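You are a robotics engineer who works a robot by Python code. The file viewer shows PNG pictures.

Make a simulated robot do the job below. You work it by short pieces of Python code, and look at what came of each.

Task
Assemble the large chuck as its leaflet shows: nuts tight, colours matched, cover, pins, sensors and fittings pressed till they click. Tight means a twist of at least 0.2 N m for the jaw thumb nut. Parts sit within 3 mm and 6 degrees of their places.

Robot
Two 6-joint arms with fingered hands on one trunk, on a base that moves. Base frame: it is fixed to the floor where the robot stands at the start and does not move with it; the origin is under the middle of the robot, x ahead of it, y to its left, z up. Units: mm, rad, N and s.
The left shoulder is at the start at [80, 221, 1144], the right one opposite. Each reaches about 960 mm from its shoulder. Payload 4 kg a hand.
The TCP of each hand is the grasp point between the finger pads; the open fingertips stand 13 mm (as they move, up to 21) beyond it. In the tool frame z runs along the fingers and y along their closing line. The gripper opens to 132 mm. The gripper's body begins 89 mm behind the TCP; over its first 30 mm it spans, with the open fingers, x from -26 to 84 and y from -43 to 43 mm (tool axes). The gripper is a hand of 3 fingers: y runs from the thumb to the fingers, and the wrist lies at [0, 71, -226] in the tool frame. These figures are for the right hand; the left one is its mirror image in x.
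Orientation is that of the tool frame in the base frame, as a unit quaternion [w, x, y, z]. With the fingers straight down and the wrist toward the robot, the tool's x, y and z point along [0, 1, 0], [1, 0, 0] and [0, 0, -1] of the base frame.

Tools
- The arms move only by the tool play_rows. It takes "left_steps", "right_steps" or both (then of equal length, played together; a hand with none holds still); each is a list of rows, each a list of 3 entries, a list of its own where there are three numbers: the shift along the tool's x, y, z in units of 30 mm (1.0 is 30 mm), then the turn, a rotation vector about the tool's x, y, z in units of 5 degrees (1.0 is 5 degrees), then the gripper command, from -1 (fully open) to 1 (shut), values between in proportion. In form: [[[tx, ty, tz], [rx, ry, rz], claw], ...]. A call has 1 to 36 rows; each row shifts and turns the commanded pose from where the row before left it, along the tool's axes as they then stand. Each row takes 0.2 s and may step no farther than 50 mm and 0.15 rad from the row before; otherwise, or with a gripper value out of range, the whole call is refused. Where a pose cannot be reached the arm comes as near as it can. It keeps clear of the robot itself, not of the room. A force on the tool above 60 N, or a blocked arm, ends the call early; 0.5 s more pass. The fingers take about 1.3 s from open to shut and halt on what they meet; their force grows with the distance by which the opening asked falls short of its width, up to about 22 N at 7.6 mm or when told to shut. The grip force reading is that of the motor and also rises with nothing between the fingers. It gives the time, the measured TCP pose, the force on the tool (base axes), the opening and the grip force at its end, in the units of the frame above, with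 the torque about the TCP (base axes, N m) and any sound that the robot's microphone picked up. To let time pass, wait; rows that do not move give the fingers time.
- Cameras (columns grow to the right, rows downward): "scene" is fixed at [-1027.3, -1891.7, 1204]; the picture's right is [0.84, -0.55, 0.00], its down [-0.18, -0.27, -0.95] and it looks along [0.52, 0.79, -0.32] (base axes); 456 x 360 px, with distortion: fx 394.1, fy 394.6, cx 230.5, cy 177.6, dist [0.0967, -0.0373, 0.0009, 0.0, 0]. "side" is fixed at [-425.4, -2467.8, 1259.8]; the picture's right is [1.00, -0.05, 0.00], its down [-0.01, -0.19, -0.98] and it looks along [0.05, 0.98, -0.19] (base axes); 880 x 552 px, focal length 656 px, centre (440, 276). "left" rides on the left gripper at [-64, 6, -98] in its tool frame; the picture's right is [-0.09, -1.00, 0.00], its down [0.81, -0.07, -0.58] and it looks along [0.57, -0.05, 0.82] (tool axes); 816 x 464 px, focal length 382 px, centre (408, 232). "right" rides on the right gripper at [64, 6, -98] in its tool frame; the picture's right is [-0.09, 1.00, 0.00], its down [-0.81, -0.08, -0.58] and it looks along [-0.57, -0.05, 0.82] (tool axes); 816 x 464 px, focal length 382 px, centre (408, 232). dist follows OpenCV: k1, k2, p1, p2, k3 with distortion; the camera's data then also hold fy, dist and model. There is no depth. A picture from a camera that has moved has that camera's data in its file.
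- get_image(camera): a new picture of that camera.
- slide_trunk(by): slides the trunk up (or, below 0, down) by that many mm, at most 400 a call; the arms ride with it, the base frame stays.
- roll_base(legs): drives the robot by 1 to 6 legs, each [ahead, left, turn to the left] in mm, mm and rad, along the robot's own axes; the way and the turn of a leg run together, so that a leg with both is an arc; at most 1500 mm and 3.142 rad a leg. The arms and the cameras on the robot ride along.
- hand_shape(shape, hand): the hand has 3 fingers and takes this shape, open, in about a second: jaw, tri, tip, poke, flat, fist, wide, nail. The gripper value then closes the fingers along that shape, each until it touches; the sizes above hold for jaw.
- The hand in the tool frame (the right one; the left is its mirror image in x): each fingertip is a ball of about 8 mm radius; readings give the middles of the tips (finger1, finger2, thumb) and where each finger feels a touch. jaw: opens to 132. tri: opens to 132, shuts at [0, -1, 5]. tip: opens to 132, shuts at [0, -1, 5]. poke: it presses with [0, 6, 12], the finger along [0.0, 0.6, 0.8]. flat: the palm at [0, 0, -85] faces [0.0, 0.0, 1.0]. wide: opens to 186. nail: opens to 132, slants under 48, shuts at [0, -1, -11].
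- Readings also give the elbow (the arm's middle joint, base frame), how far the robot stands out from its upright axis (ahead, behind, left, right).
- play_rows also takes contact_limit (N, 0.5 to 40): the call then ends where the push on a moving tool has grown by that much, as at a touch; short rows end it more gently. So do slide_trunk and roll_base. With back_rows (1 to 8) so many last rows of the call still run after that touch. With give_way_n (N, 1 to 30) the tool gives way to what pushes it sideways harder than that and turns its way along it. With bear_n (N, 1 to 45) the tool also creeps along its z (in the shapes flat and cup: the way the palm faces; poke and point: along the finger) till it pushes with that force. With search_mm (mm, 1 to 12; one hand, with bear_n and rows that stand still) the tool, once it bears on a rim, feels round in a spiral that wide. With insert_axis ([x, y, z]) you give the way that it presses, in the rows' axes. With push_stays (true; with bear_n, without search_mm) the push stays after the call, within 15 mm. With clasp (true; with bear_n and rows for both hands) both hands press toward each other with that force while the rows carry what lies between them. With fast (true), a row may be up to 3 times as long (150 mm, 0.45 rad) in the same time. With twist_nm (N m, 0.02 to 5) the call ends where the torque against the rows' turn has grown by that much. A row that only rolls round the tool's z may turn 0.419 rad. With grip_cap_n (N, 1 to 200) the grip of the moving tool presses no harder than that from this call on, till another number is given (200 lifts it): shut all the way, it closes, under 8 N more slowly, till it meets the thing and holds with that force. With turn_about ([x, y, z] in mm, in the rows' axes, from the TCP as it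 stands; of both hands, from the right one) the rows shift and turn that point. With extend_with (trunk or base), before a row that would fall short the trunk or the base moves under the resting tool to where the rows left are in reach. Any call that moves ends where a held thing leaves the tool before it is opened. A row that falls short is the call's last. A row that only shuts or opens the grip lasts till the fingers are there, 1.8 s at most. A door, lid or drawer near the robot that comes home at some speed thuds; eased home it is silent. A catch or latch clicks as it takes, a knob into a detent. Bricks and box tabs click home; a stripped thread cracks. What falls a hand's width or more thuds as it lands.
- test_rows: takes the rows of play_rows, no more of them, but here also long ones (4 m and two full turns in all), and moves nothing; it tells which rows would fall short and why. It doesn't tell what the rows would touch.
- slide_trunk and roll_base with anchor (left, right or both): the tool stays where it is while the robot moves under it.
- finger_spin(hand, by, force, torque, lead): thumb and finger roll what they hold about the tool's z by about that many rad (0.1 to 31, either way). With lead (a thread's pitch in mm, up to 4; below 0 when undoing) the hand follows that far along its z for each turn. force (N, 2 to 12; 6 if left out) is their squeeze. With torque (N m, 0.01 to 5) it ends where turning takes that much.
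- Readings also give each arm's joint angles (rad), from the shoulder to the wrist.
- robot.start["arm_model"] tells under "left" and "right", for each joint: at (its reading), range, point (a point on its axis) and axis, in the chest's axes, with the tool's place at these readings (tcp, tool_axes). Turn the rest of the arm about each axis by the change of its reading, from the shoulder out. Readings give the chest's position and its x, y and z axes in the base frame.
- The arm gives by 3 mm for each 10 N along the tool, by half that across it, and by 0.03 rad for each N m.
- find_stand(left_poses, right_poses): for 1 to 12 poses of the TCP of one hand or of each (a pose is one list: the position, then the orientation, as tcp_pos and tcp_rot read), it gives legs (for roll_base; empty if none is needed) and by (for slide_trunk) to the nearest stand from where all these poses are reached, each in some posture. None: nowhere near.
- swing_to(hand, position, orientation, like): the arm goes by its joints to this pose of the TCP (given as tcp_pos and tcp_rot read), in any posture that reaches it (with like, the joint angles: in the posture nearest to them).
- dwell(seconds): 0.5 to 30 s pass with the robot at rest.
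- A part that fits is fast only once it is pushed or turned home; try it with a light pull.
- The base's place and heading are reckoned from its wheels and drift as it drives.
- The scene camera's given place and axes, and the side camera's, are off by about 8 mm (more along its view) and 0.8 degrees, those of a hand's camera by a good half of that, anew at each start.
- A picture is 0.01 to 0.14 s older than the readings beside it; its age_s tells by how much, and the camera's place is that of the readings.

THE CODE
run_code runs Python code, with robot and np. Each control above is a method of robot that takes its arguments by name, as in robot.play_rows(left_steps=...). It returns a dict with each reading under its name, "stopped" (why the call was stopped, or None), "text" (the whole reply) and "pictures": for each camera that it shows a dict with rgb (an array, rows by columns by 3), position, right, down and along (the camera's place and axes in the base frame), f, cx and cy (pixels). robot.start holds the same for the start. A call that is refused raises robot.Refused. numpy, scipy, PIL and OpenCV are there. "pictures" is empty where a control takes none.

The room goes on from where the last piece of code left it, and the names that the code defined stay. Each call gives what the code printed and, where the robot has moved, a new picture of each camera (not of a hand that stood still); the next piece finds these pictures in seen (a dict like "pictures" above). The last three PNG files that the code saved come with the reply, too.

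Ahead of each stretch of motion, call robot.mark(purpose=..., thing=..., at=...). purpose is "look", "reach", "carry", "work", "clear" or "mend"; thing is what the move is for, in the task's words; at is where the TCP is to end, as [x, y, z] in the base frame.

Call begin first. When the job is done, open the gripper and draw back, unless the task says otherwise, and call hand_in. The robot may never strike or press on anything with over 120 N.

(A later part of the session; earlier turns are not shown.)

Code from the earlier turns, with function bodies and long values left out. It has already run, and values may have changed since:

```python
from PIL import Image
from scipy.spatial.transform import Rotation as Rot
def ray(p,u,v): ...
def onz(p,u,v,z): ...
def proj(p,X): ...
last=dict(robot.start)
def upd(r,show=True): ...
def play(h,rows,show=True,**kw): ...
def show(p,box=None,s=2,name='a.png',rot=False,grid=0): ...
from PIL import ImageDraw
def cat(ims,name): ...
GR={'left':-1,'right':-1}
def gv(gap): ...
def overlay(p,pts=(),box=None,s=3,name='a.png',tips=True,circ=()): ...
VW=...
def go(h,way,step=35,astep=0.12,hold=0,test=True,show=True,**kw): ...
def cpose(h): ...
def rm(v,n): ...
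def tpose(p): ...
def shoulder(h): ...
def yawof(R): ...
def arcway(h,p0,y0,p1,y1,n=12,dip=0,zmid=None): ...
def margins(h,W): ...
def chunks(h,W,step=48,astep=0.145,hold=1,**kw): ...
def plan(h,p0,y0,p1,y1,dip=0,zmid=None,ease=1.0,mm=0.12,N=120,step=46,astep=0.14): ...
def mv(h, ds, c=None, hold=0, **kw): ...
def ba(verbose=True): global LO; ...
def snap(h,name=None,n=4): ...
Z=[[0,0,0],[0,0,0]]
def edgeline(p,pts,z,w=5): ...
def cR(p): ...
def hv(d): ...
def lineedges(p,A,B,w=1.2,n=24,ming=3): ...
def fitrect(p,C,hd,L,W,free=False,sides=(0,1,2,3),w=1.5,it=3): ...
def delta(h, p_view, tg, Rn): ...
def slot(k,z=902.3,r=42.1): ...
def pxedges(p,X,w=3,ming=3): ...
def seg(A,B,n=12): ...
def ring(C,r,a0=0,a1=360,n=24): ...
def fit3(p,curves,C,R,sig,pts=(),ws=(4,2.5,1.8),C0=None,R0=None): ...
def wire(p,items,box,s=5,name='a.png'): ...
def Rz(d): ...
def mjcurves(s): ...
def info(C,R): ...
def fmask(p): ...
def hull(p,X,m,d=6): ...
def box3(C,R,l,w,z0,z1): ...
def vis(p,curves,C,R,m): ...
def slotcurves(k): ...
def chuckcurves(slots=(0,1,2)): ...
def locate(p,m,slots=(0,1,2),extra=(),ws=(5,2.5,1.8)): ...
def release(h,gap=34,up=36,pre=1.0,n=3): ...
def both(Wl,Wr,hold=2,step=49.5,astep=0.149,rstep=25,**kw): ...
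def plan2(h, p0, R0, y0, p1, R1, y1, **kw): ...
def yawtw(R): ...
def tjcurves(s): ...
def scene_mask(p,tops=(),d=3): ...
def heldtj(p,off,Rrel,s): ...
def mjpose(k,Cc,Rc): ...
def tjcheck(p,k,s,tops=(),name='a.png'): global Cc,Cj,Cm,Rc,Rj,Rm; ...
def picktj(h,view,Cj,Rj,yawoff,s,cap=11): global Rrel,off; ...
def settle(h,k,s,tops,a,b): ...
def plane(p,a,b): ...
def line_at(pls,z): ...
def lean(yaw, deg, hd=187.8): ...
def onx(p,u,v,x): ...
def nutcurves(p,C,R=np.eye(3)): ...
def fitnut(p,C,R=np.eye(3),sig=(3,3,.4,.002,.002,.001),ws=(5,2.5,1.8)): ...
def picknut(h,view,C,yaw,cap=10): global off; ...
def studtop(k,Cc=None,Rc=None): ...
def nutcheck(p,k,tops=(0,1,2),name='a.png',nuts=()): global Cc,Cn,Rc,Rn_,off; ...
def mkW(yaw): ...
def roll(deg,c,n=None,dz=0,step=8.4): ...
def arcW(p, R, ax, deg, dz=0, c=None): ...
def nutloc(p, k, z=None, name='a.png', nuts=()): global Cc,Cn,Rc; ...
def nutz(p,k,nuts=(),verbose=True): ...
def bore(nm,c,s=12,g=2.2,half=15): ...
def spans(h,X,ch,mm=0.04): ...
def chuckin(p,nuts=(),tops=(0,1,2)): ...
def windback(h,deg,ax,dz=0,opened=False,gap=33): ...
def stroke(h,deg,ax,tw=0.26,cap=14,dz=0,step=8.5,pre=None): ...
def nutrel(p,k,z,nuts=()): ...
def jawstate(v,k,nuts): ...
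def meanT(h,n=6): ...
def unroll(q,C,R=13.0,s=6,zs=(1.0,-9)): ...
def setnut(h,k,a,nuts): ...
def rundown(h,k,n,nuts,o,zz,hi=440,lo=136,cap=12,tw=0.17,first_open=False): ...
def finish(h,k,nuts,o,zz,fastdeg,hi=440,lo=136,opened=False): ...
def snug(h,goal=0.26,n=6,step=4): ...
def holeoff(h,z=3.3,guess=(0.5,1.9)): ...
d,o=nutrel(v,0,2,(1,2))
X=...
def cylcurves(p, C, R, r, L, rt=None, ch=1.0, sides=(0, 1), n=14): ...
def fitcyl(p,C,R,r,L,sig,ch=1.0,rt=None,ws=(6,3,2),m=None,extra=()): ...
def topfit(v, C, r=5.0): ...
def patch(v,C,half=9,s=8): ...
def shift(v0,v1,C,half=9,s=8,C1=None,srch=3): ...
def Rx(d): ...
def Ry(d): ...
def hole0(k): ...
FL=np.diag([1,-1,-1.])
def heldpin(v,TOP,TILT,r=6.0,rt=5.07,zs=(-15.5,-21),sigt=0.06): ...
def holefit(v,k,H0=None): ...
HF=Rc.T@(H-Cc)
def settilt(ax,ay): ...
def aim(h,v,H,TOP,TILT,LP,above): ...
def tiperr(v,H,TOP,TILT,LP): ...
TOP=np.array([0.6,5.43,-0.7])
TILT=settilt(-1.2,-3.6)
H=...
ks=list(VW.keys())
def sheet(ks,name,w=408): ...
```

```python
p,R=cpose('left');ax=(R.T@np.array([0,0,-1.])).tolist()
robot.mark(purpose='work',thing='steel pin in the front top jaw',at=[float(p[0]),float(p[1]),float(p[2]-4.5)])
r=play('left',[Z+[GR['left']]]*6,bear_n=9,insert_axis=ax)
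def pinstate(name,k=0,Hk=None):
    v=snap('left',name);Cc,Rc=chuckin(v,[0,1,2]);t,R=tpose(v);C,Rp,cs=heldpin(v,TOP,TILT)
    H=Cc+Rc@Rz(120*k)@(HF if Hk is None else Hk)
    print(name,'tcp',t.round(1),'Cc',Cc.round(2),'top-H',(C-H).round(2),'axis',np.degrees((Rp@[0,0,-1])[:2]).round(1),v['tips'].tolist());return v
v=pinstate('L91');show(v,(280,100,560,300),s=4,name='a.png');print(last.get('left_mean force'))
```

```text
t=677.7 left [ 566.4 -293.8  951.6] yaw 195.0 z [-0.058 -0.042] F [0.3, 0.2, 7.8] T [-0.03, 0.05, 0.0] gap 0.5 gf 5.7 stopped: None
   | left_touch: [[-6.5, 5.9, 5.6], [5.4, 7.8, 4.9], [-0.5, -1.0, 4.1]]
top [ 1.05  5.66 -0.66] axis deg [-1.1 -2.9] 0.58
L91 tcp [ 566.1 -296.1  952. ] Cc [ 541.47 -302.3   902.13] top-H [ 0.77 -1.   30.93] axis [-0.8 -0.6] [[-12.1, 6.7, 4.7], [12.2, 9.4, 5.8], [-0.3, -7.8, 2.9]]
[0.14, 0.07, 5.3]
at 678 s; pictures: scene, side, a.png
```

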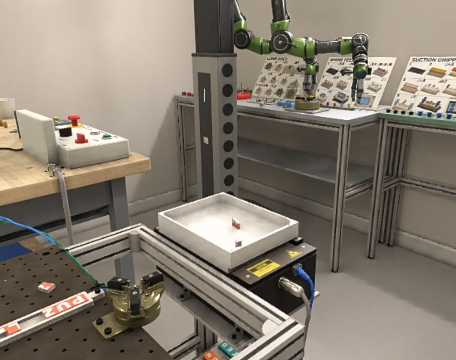

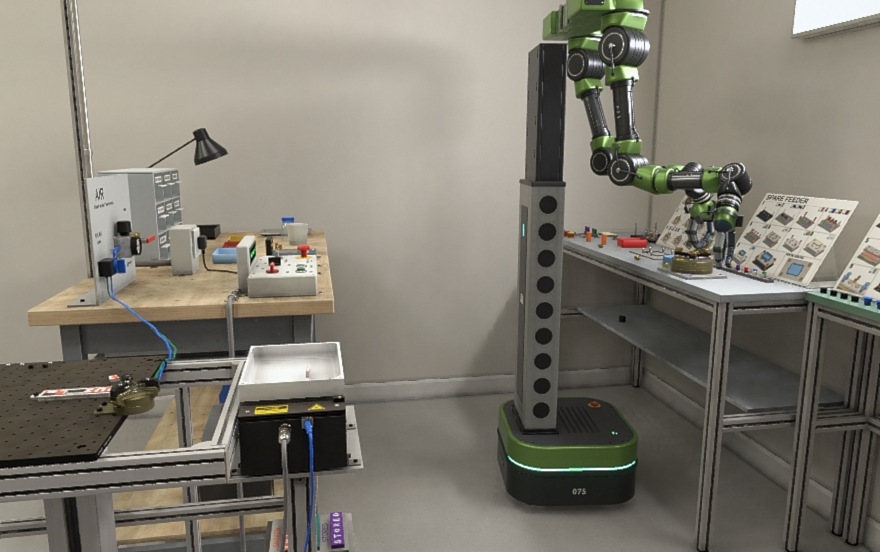

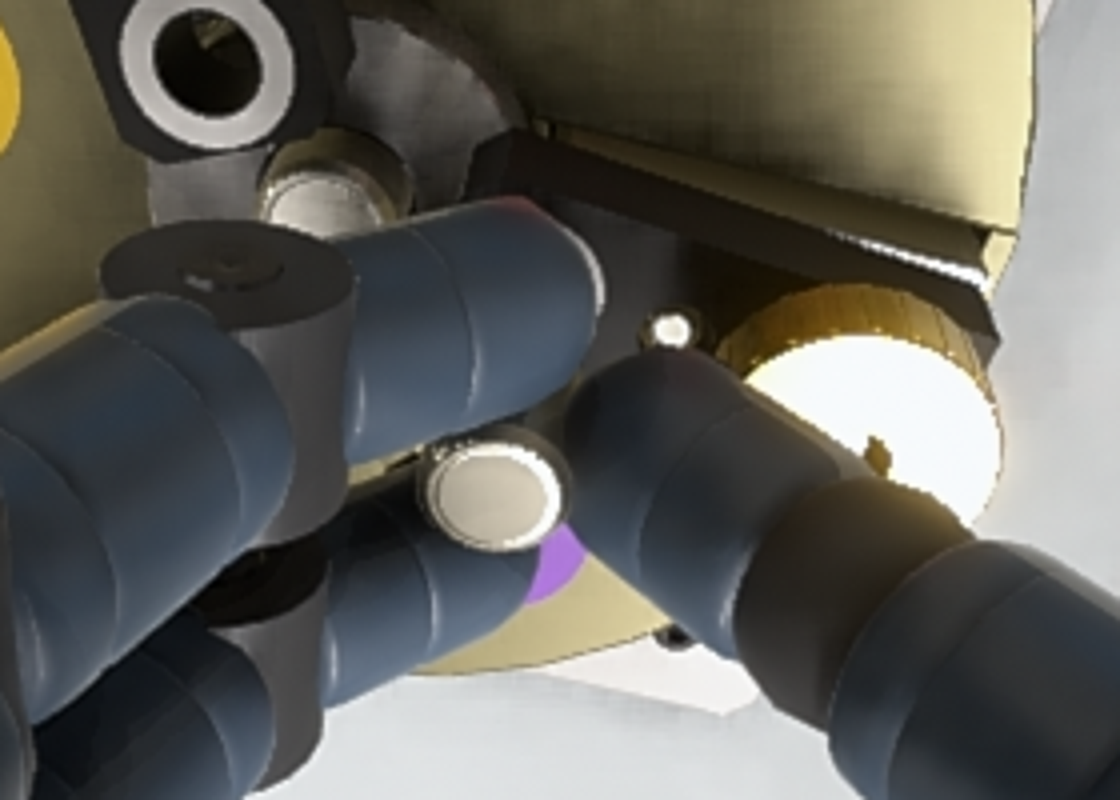

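```python
ims=[]
for n in ['L87','L90','L91']:
    v=VW[n];Cc,Rc=chuckin(v,[0,1,2])
    pts=[Cc+Rc@np.array(x) for x in [(19.16,2.07,20),(33,1,20),(50,0,32)]]
    im=overlay(v,pts,box=(385,120,545,240),s=7,name=n+'.png',tips=False,circ=[(Cc+Rc@HF,7.54),(Cc+Rc@np.array([50,0,32]),13)])
```

```text
at 678 s; pictures: L87.png, L90.png, L91.png
```

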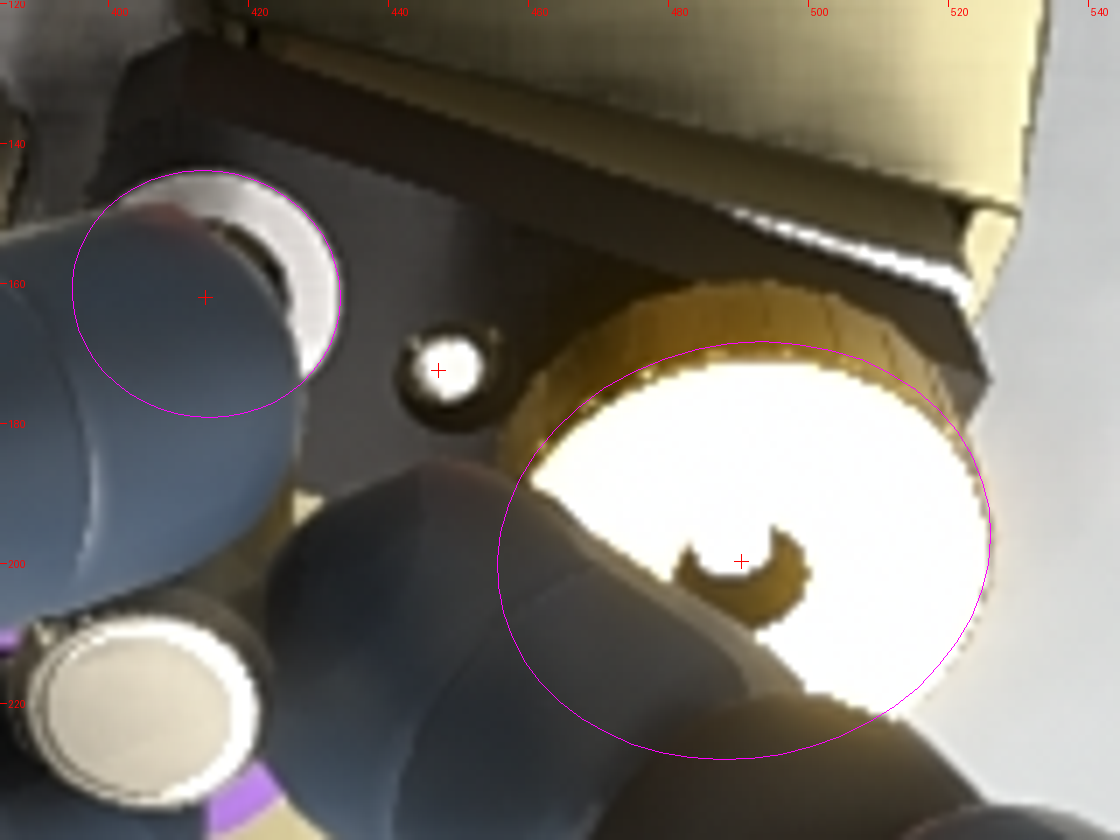

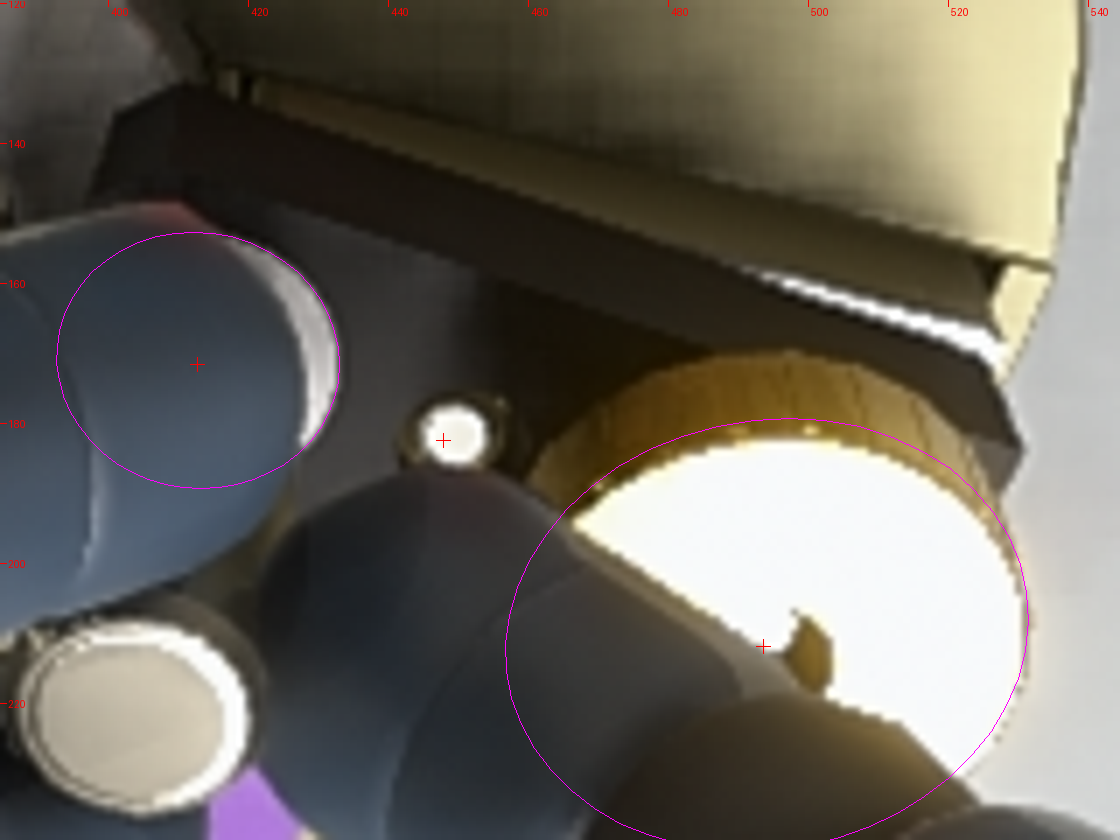

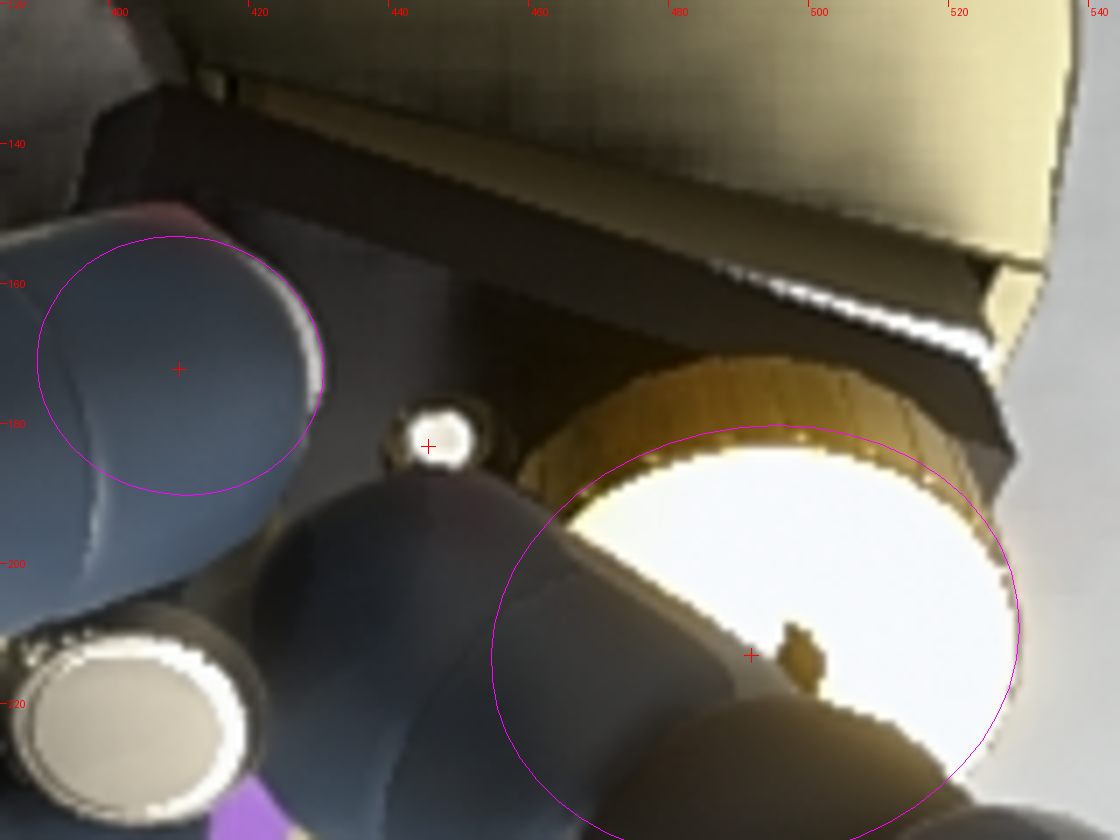

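```python
r=robot.dwell(seconds=0.5);upd(r);print(r['text'][:900])
v=snap('left','L92')
for n in ['L85','L86','L87','L88','L90','L91','L92']:
    v=VW[n];t,R=tpose(v);C=t+R@TOP;Rp=R@TILT@FL
    # outer silhouette of the top (far side) and the flat's rim, free in x,y,z
    C2,R2,e=fit3(v,[ring([0,0,0],5.07,n=64)],C,Rp,np.array([3,3,3,.01,.01,.001]),ws=(3,2,1.5))
    print(n,(R.T@(C2-t)).round(2),proj(v,C2).round(2),round(np.linalg.norm(C2-v['position']),2),e)
cat([overlay(VW[n],[],box=(380,195,430,245),s=8,name=None,tips=False) for n in ['L87','L88','L90','L92']],'a.png')
```

```text
t 678.2 stopped: None
time_s: 678.2
left_tcp_pos: [565.7, -295.0, 950.8]
left_tcp_rot: [0.035, 0.794, -0.607, -0.011]
left_wrist_force: [1.1, 0.1, 8.0]
left_mean force: [0.43, -0.22, 7.76]
left_ft_torque: [0.05, 0.01, 0.0]
left_finger_gap: 0.6
left_finger_force: 5.5
left_shape: tip
left_fingertips: [[-12.1, 6.7, 4.7], [12.2, 9.4, 5.8], [-0.3, -7.8, 2.9]]
left_touch: [[-6.4, 5.0, 4.8], [6.5, 6.9, 5.0], [-0.1, -0.9, 3.7]]
left_joint angles: [-0.967, 0.237, 0.0, 1.316, -0.599, -1.339, -1.826]
left_elbow: [313.1, -21.0, 1224.9]
right_tcp_pos: [440.1, -717.7, 959.8]
right_tcp_rot: [-0.004, 0.34, 0.941, 0.0]
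right_wrist_force: [-0.8, 0.0, 0.0]
right_mean force: [0.71, -0.27, -0.2]
right_ft_torque: [0.0, 0.0, 0.0]
right_finger_gap: 34.1
right_finger_force: 0.2
right_shape: tip
right_fingertips: [[11.8, 25.1, 5.3], [-12.0, 25.3, 5.1], [-0.3, -25.6, 4.3]]
right_joint angles: [0.899, 0.014, 0.0, 1.611, -0.686, -1.485, 
L85 [ 0.6   5.35 -0.58] [405.26 221.34] 116.14 0.18
L86 [1.13 5.4  0.14] [404.95 221.47] 117.04 0.1
L87 [ 0.98  5.44 -0.07] [404.86 221.44] 116.78 0.11
L88 [ 0.73  5.58 -0.33] [404.46 221.17] 116.42 0.19
L90 [ 1.15  5.84 -0.31] [403.51 222.22] 116.66 0.13
L91 [ 1.62  5.93 -0.65] [403.04 224.08] 116.63 0.21
L92 [ 1.5   6.16 -0.98] [402.32 224.3 ] 116.28 0.19
at 678 s; pictures: scene, side, a.png
```

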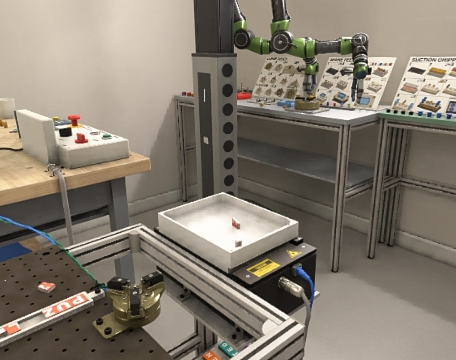

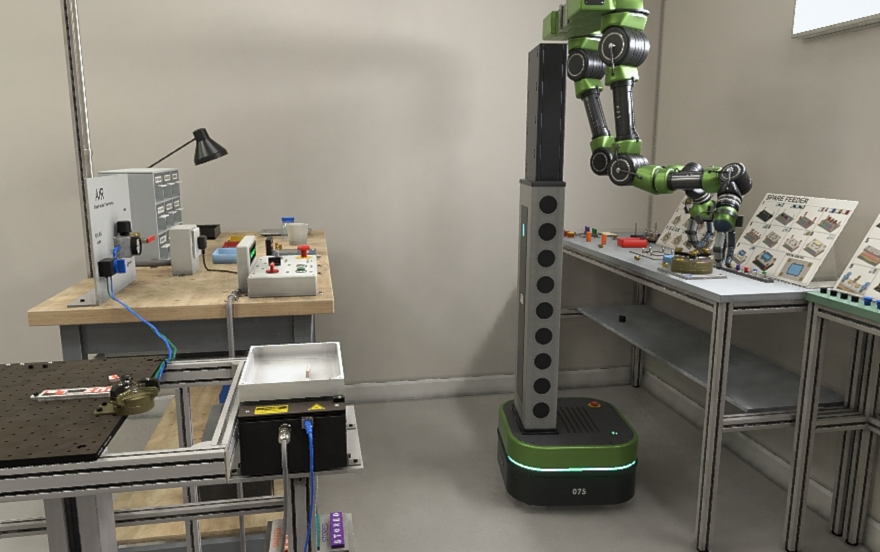

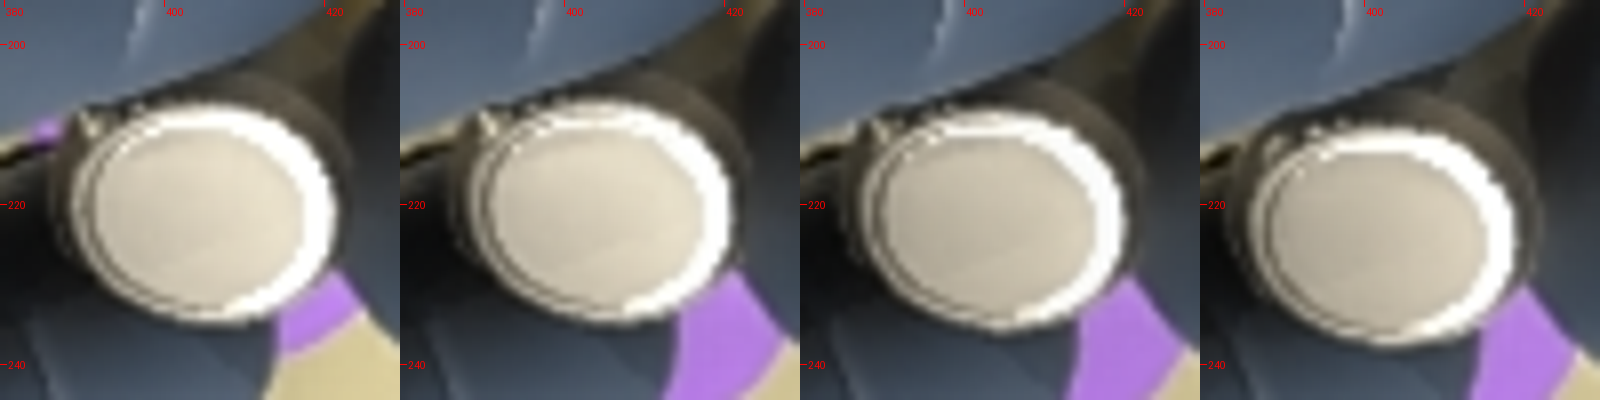

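```python
p,R=cpose('left');ax=(R.T@np.array([0,0,-1.])).tolist()
robot.mark(purpose='work',thing='steel pin in the front top jaw',at=[float(p[0]),float(p[1]),float(p[2]-3)])
r=play('left',[Z+[GR['left']]]*6,bear_n=16,insert_axis=ax)
def toptrack(v):
    t,R=tpose(v);C=t+R@TOP;Rp=R@TILT@FL
    C2,R2,e=fit3(v,[ring([0,0,0],5.07,n=64)],C,Rp,np.array([3,3,3,.01,.01,.001]),ws=(6,3,2,1.5));print('top in tool',(R.T@(C2-t)).round(2),e);return C2
v=pinstate('L93');C=toptrack(v);Cc,Rc=chuckin(v,[0,1,2]);print((C-Cc-Rc@HF).round(2));show(v,(280,100,560,300),s=4,name='a.png');print(last.get('left_mean force'))
```

```text
t=679.7 left [ 566.8 -293.3  944.2] yaw 195.0 z [-0.058 -0.042] F [0.1, -0.5, 10.4] T [-0.04, 0.03, 0.0] gap 0.2 gf 5.9 stopped: None
   | left_touch: [[-6.0, 6.0, 2.8], [6.5, 7.5, 3.9], [0.1, -1.0, 3.8]]
top [ 0.72  5.24 -0.71] axis deg [-2.5 -3.5] 0.61
L93 tcp [ 566.5 -295.7  944.7] Cc [ 541.8  -301.56  902.18] top-H [ 1.13 -0.81 23.56] axis [-0.6  0.9] [[-11.3, 5.5, 3.8], [12.3, 6.8, 4.9], [-0.2, -5.4, 3.0]]
top in tool [4.86 3.87 7.2 ] 0.6
[ 3.07 -4.78 15.68]
[0.55, -0.1, 9.15]
at 680 s; pictures: scene, left, side, a.png
```

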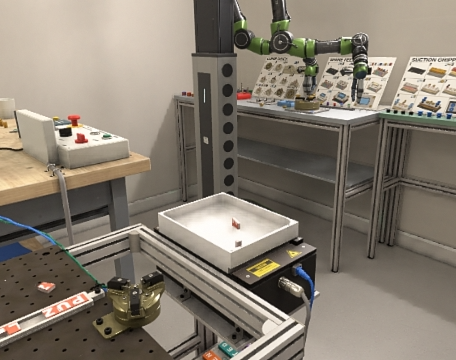

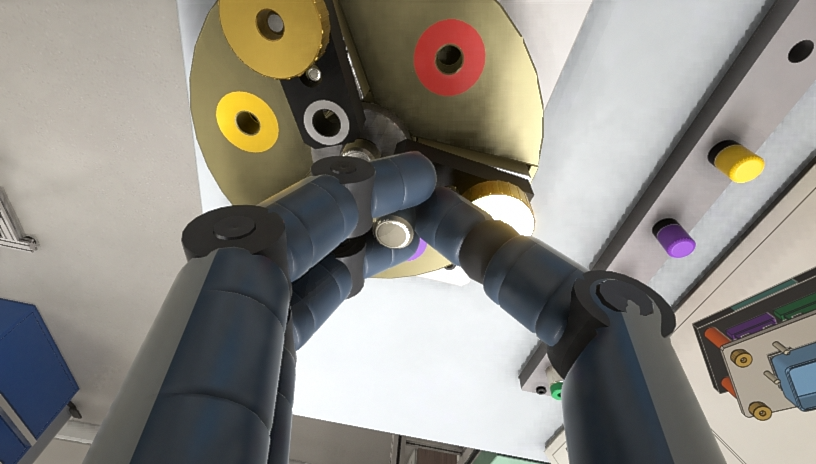

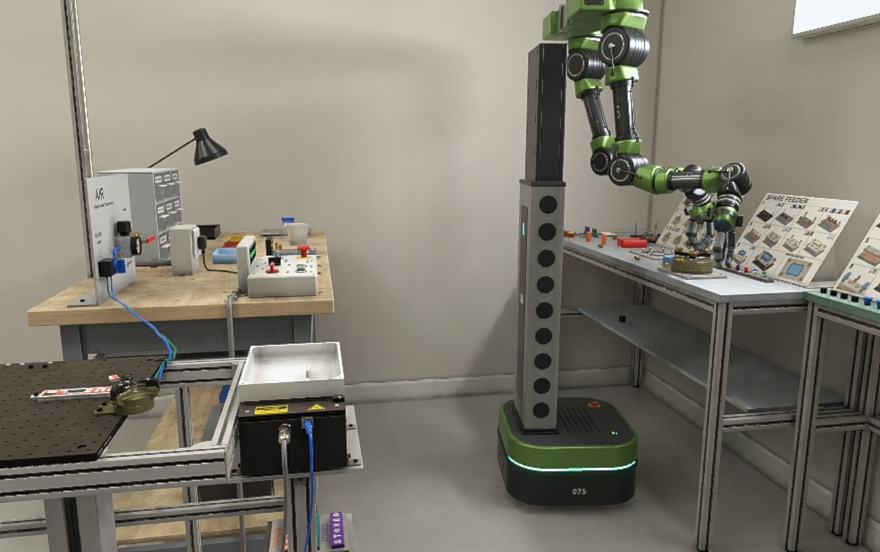

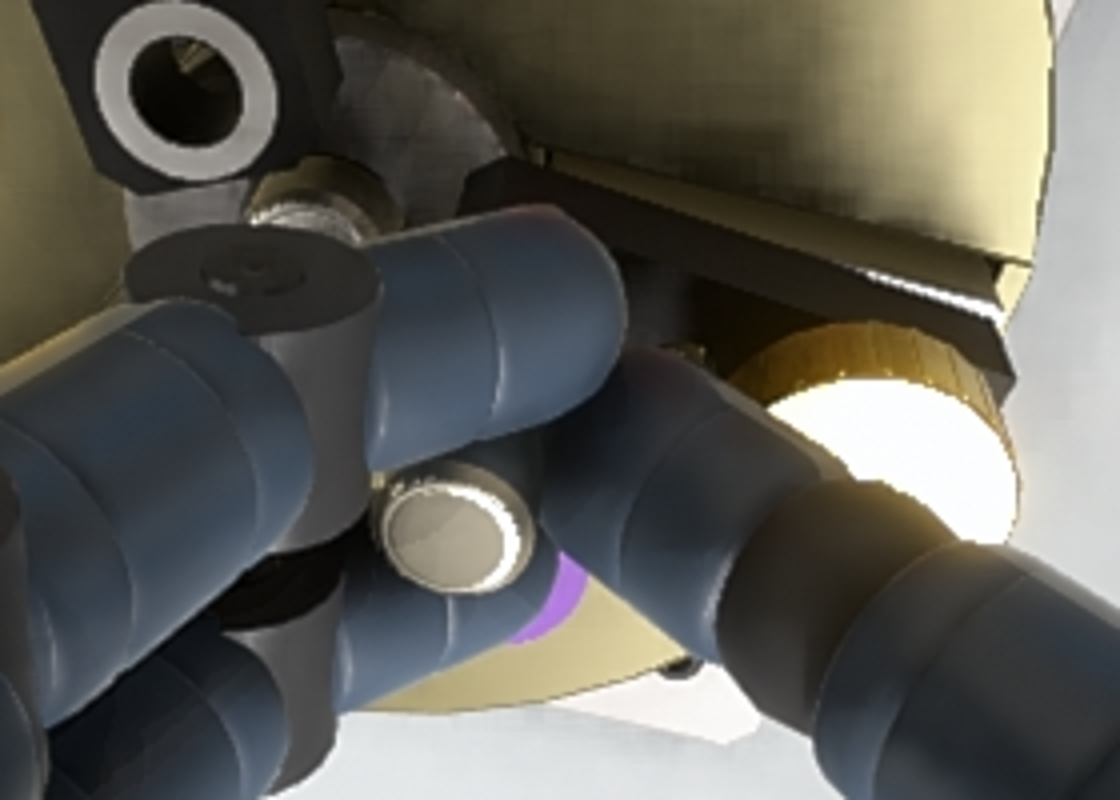

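```python
v=VW['L93'];t,R=tpose(v)
uv=np.array([280+452/4,100+537/4])-0.5
d=ray(v,uv);d=d[1] if isinstance(d,tuple) else d
Cc,Rc=chuckin(v,[0,1,2]);H=Cc+Rc@HF
for z in (28,30,31,32,34):
    X=onz(v,uv,H[2]+z);print(z,(X-H).round(2),(R.T@(X-t)).round(2))
X=onz(v,uv,H[2]+31)
C2,R2,e=fit3(v,[ring([0,0,0],5.07,n=64)],X,np.eye(3),np.array([3,3,3,.1,.1,.001]),ws=(3,2,1.5));print((C2-H).round(2),(R.T@(C2-t)).round(2),np.degrees(R2[:2,2]).round(1),e)
overlay(v,[H],box=(350,140,470,270),s=8,name='a.png',tips=True,circ=[(C2,5.07),(H,7.54)])
```

```text
Traceback (most recent call last):
  File "code199", line 3, in <module>
    d=ray(v,uv);d=d[1] if isinstance(d,tuple) else d
TypeError: ray() missing 1 required positional argument: 'v'
at 680 s; pictures: none, as the robot has not moved
```

```python
v=VW['L93'];t,R=tpose(v)
uv=np.array([280+452/4,100+537/4])-0.5
Cc,Rc=chuckin(v,[0,1,2]);H=Cc+Rc@HF
for z in (28,30,31,32,34):
    X=onz(v,*uv,H[2]+z);print(z,(X-H).round(2),(R.T@(X-t)).round(2))
X=onz(v,*uv,H[2]+31)
C2,R2,e=fit3(v,[ring([0,0,0],5.07,n=64)],X,np.eye(3),np.array([3,3,3,.1,.1,.001]),ws=(3,2,1.5));print((C2-H).round(2),(R.T@(C2-t)).round(2),np.degrees(R2[:2,2]).round(1),e)
overlay(v,[H],box=(350,140,470,270),s=8,name='a.png',tips=True,circ=[(C2,5.07),(H,7.54)])
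```

```text
28 [-1.7  -3.36 28.  ] [ 2.56  8.93 -4.86]
30 [-1.97 -1.88 30.  ] [ 1.12  8.94 -6.91]
31 [-2.11 -1.14 31.  ] [ 0.4   8.95 -7.93]
32 [-2.24 -0.41 32.  ] [-0.33  8.96 -8.95]
34 [-2.52  1.07 34.  ] [ -1.77   8.98 -10.99]
[-2.1  -1.66 30.68] [ 0.89  9.05 -7.59] [-1.2 -1.9] 0.19
at 680 s; pictures: a.png
```

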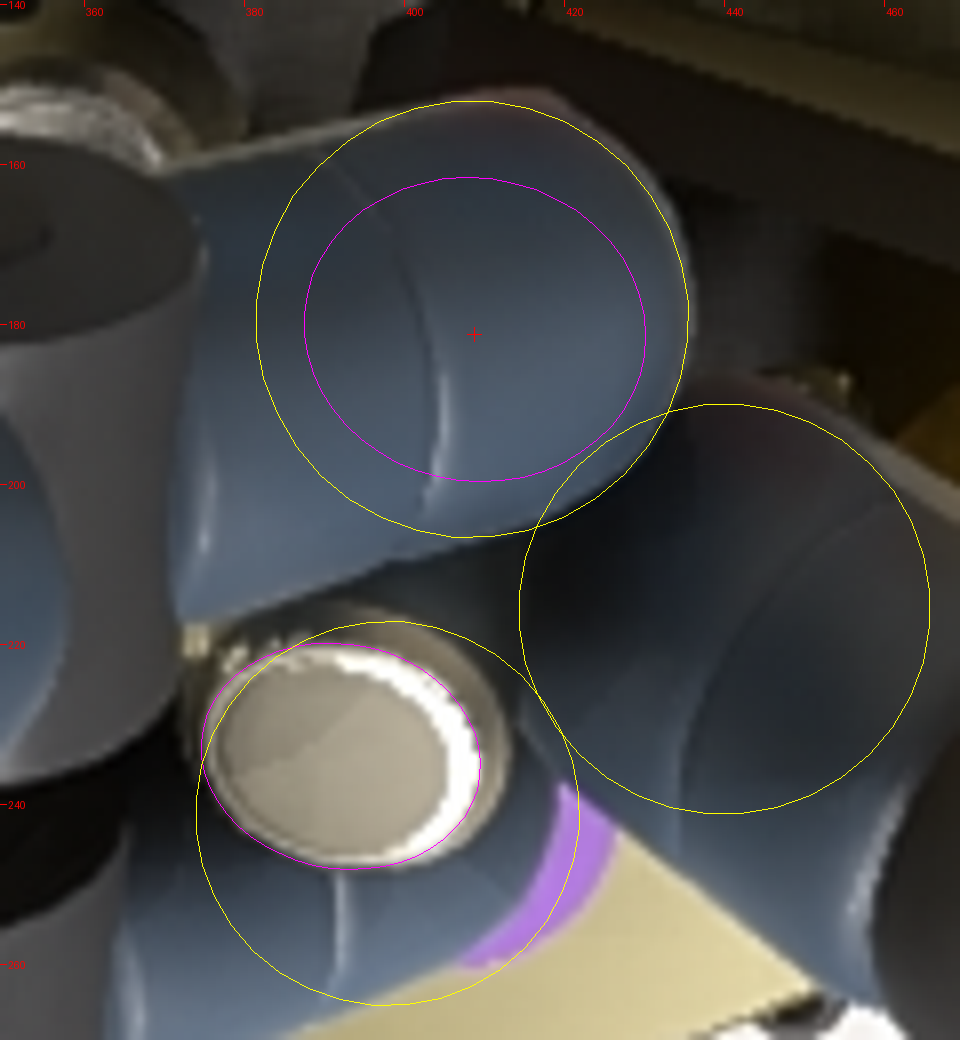

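```python
p,R=cpose('left')
robot.mark(purpose='clear',thing='steel pin in the front top jaw',at=(p+R@[0,7,-27]).round(1).tolist())
g0=GR['left'];z3=[0,0,0]
rows=[[[0,1.5/30,0],z3,g0],[[0,3/30,0],z3,gv(6)],[[0,1.5/30,0],z3,gv(6)],[[0,1.5/30,-2/30],z3,gv(11)],[[0,0,-3/30],z3,gv(11)],[[0,0,-3/30],z3,gv(20)],[[0,0,-8/30],z3,gv(20)],[[0,0,-8/30],z3,gv(20)],[[0,0,-8/30],z3,gv(20)],Z+[gv(20)]]
r=play('left',rows);GR['left']=gv(20)
v=snap('left','L94');show(v,(280,60,560,260),s=4,name='a.png')
```

```text
t=682.1 left [ 559.6 -292.3  971.7] yaw 195.1 z [-0.06  -0.038] F [-0.6, 0.0, -0.2] T [-0.01, 0.03, -0.04] gap 20.2 gf 0.1 stopped: None
at 682 s; pictures: scene, left, side, a.png
```

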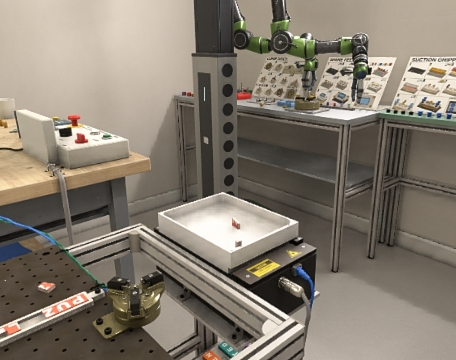

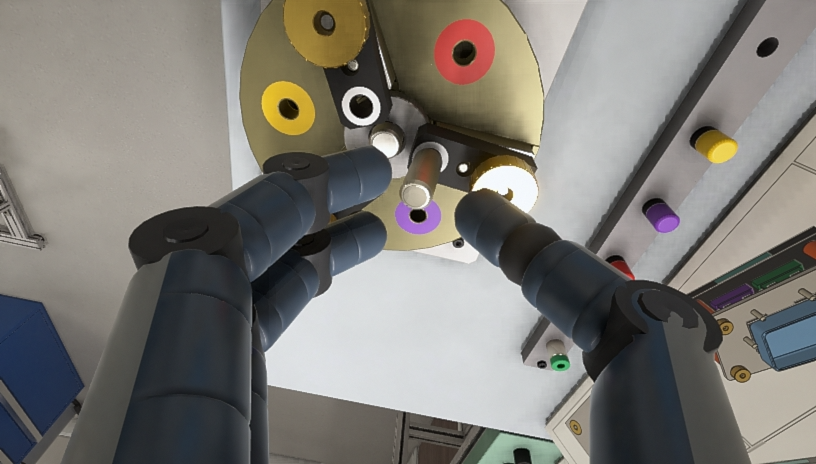

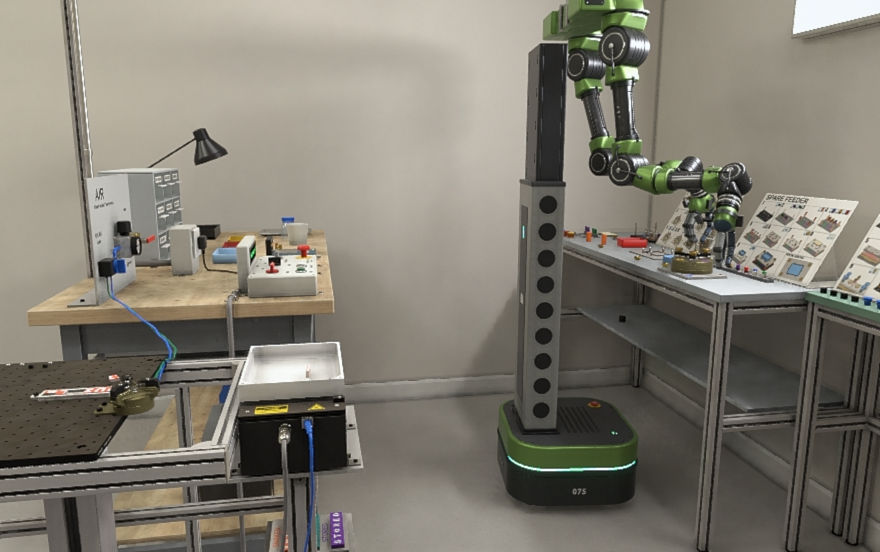

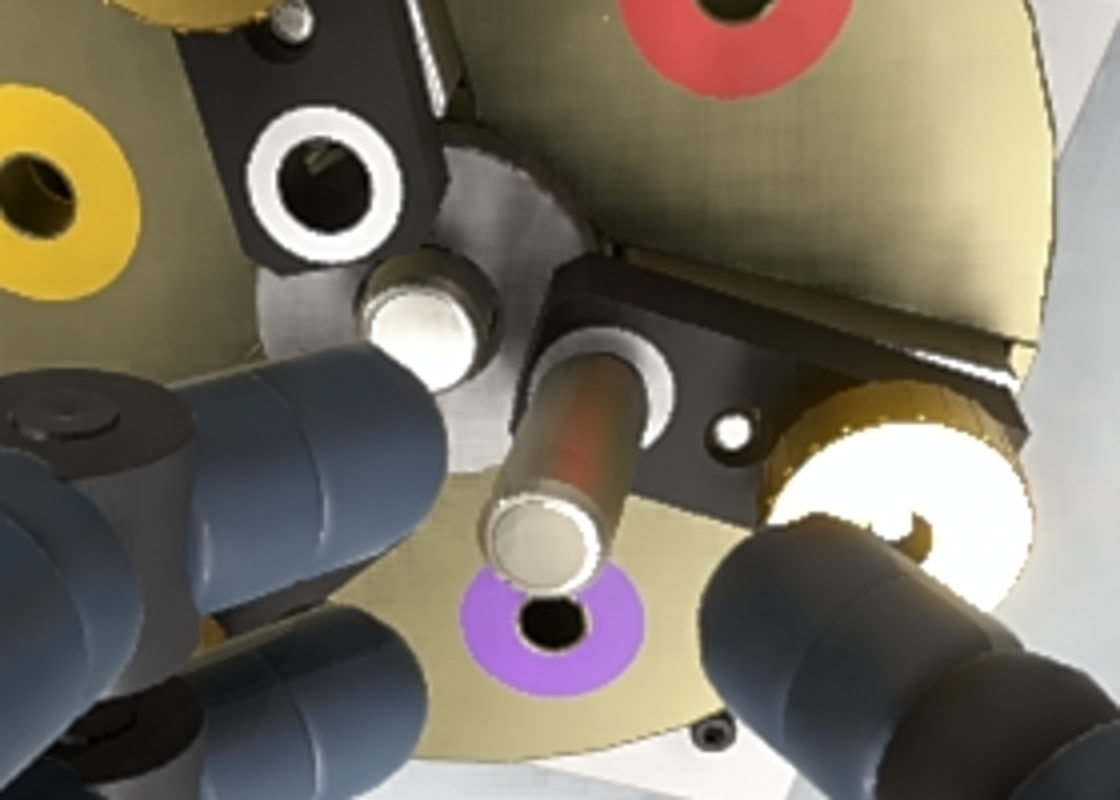

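```python
v=VW['L94'];t,R=tpose(v);Cc,Rc=chuckin(v,[0,1,2]);H0=Cc+Rc@HF
H,e,cs=holefit(v,0,H0);print('H',(H-H0).round(2),e)
X=onz(v,280+541/4-.5,60+545/4-.5,H0[2]+30.7);print((X-H0).round(2))
a=X-H0;a/=np.linalg.norm(a);R0=Rot.from_rotvec(np.cross([0,0,1],a)).as_matrix()
C,Rp,e,cs=fitcyl(v,X,R0,6.0,28,[2,2,2,.1,.1,.001],extra=[ring([0,0,0],5.07,n=48)],ws=(4,2.5,1.5))
print((C-H0).round(2),np.degrees(Rp[:2,2]).round(1),e,'base',(C-Rp[:,2]*28-H0).round(2))
print(v['tips'],(R.T@(C-t)).round(2))
overlay(v,[C],box=(390,130,460,220),s=10,name='a.png',tips=False,circ=[(C,5.07),(H0,7.54),(C-Rp[:,2]*28,6)])
```

```text
H [ 0.53 -0.24 -0.  ] 0.35
[-3.53 -1.92 30.7 ]
[-3.67 -1.38 31.98] [-6.1 -2.9] 0.38 base [-0.67  0.05  4.18]
[[-12.1  18.4   5. ]
 [ 11.3  18.    5.4]
 [  0.4 -19.3   4.2]] [ 1.89  2.2  17.62]
at 682 s; pictures: a.png
```

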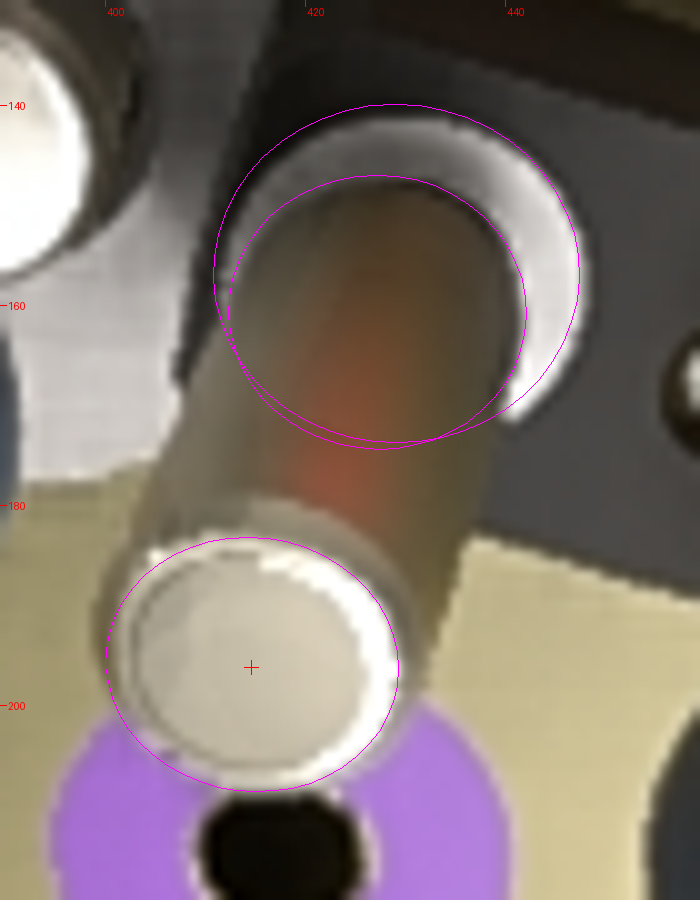

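```python
PP=np.array([-0.3,-7.2,13.3])
Ctop=H0+[-3.6,-1.6,31.5]
p,R=cpose('left');t,_=tpose(v)
tg=Ctop+[0,0,3.5]-R@PP+(p-t)
robot.mark(purpose='reach',thing='top of the steel pin in the front top jaw',at=tg.round(1).tolist())
r=go('left',[(tg,R,1.0,4)],hold=3,grip_cap_n=8)
v=snap('left','L95');print(v['tips'],last['left_finger_force'])
t,R=tpose(v);Cc,Rc=chuckin(v,[0,1,2]);H0=Cc+Rc@HF;print((R.T@(H0+[-3.6,-1.6,31.5]-t)).round(2))
overlay(v,[H0+[-3.6,-1.6,31.5],t+R@PP],box=(360,120,500,250),s=7,name='a.png',tips=True,circ=[(H0+[-3.6,-1.6,31.5],5.07),(H0,7.54)])
```

```text
t=683.5 left [ 551.6 -298.2  971.4] yaw 195.0 z [-0.061 -0.038] F [-0.9, -0.5, 0.6] T [0.0, -0.03, 0.02] gap 0.2 gf 8.5 stopped: None
[[-11.    3.9   4.5]
 [ 12.7   3.5   4.7]
 [ -0.3  -4.1   2.6]] 8.5
[-0.36 -7.47 17.42]
at 683 s; pictures: scene, left, side, a.png
```

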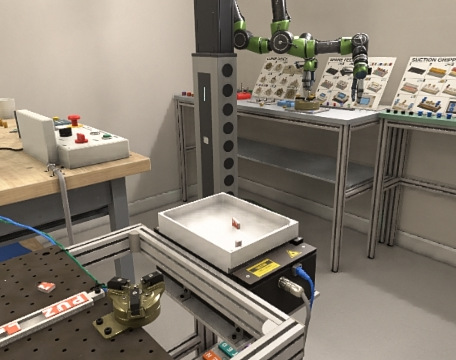

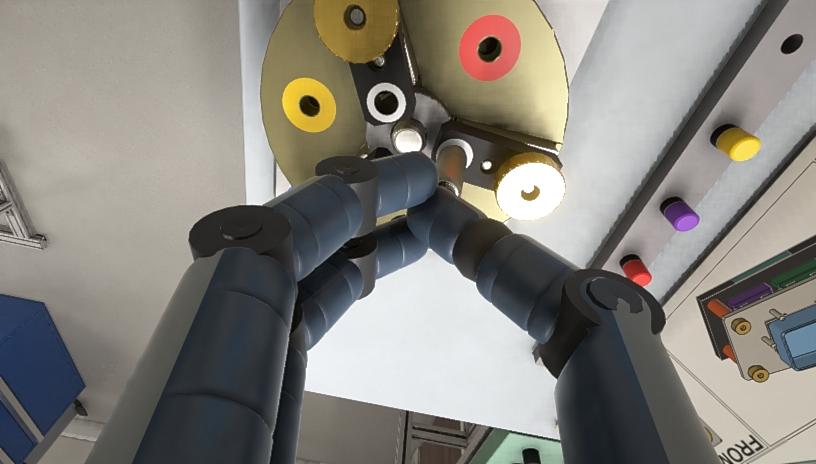

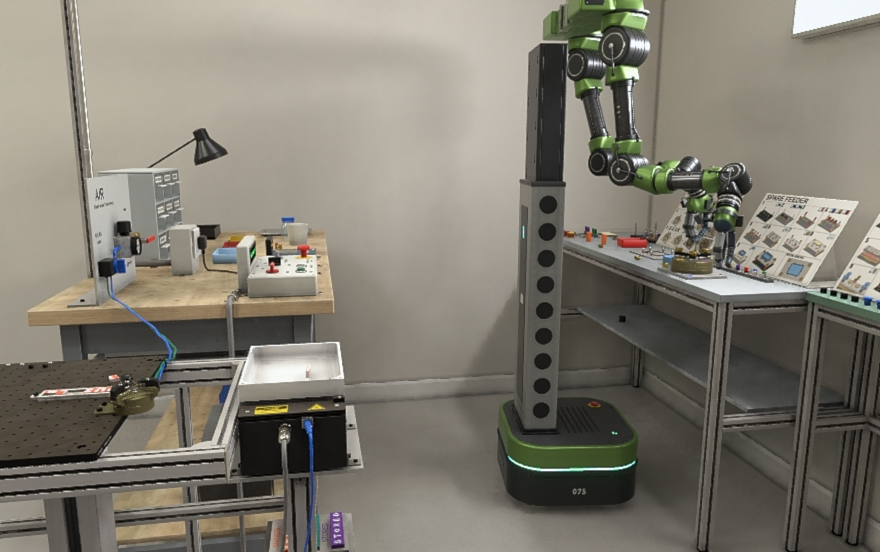

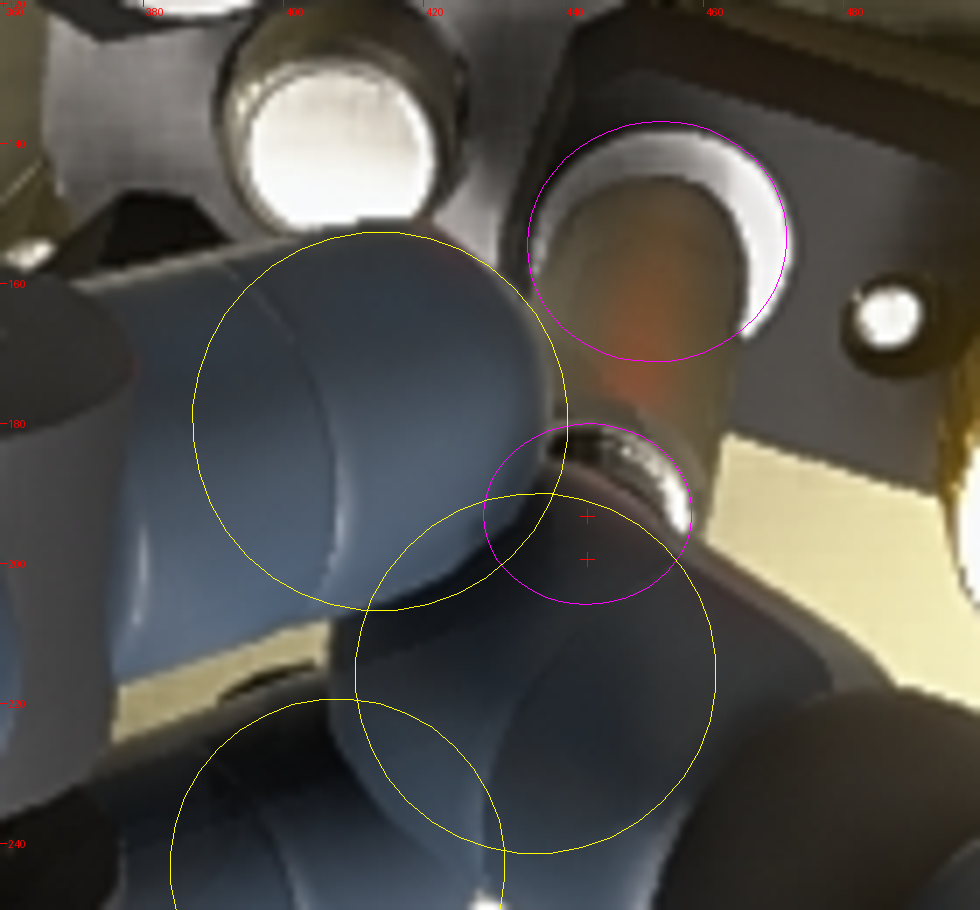

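```python
p,R=cpose('left');ax=(R.T@np.array([0,0,-1.])).tolist()
robot.mark(purpose='work',thing='steel pin in the front top jaw',at=(p+R@[0,-2.7,0]+[3.9,1.2,-5]).round(1).tolist())
g=GR['left'];d=R.T@np.array([3.9,1.2,0])/3/30
rows=[[[0,-2.7/30,0],[0,0,0],g]]+[Z+[g]]*5+[[d.tolist(),[0,0,0],g]]*3+[Z+[g]]*2
r=play('left',rows,bear_n=4,insert_axis=ax)
v=snap('left','L96');print(v['tips'],last['left_finger_force'],last['left_mean force'])
t,R=tpose(v);Cc,Rc=chuckin(v,[0,1,2]);H0=Cc+Rc@HF;print((R.T@(H0+[0.4,-.5,31.5]-t)).round(2))
overlay(v,[H0+[0.4,-.5,31.5]],box=(360,120,500,250),s=7,name='a.png',tips=False,circ=[(H0+[0.4,-.5,31.5],5.07),(H0+[.4,-.5,0],7.54),(H0+[.4,-.5,3.5],6)])
```

```text
t=685.8 left [ 557.3 -296.4  966. ] yaw 195.0 z [-0.06  -0.038] F [-0.2, 0.3, 4.1] T [0.01, 0.04, 0.01] gap 0.2 gf 7.6 stopped: None
[[-11.    3.9   4.5]
 [ 12.2   2.6   4.4]
 [ -0.3  -3.1   2.3]] 7.6 [-0.18, 0.21, 3.69]
[-0.95 -4.41 12.41]
at 686 s; pictures: scene, left, side, a.png
```

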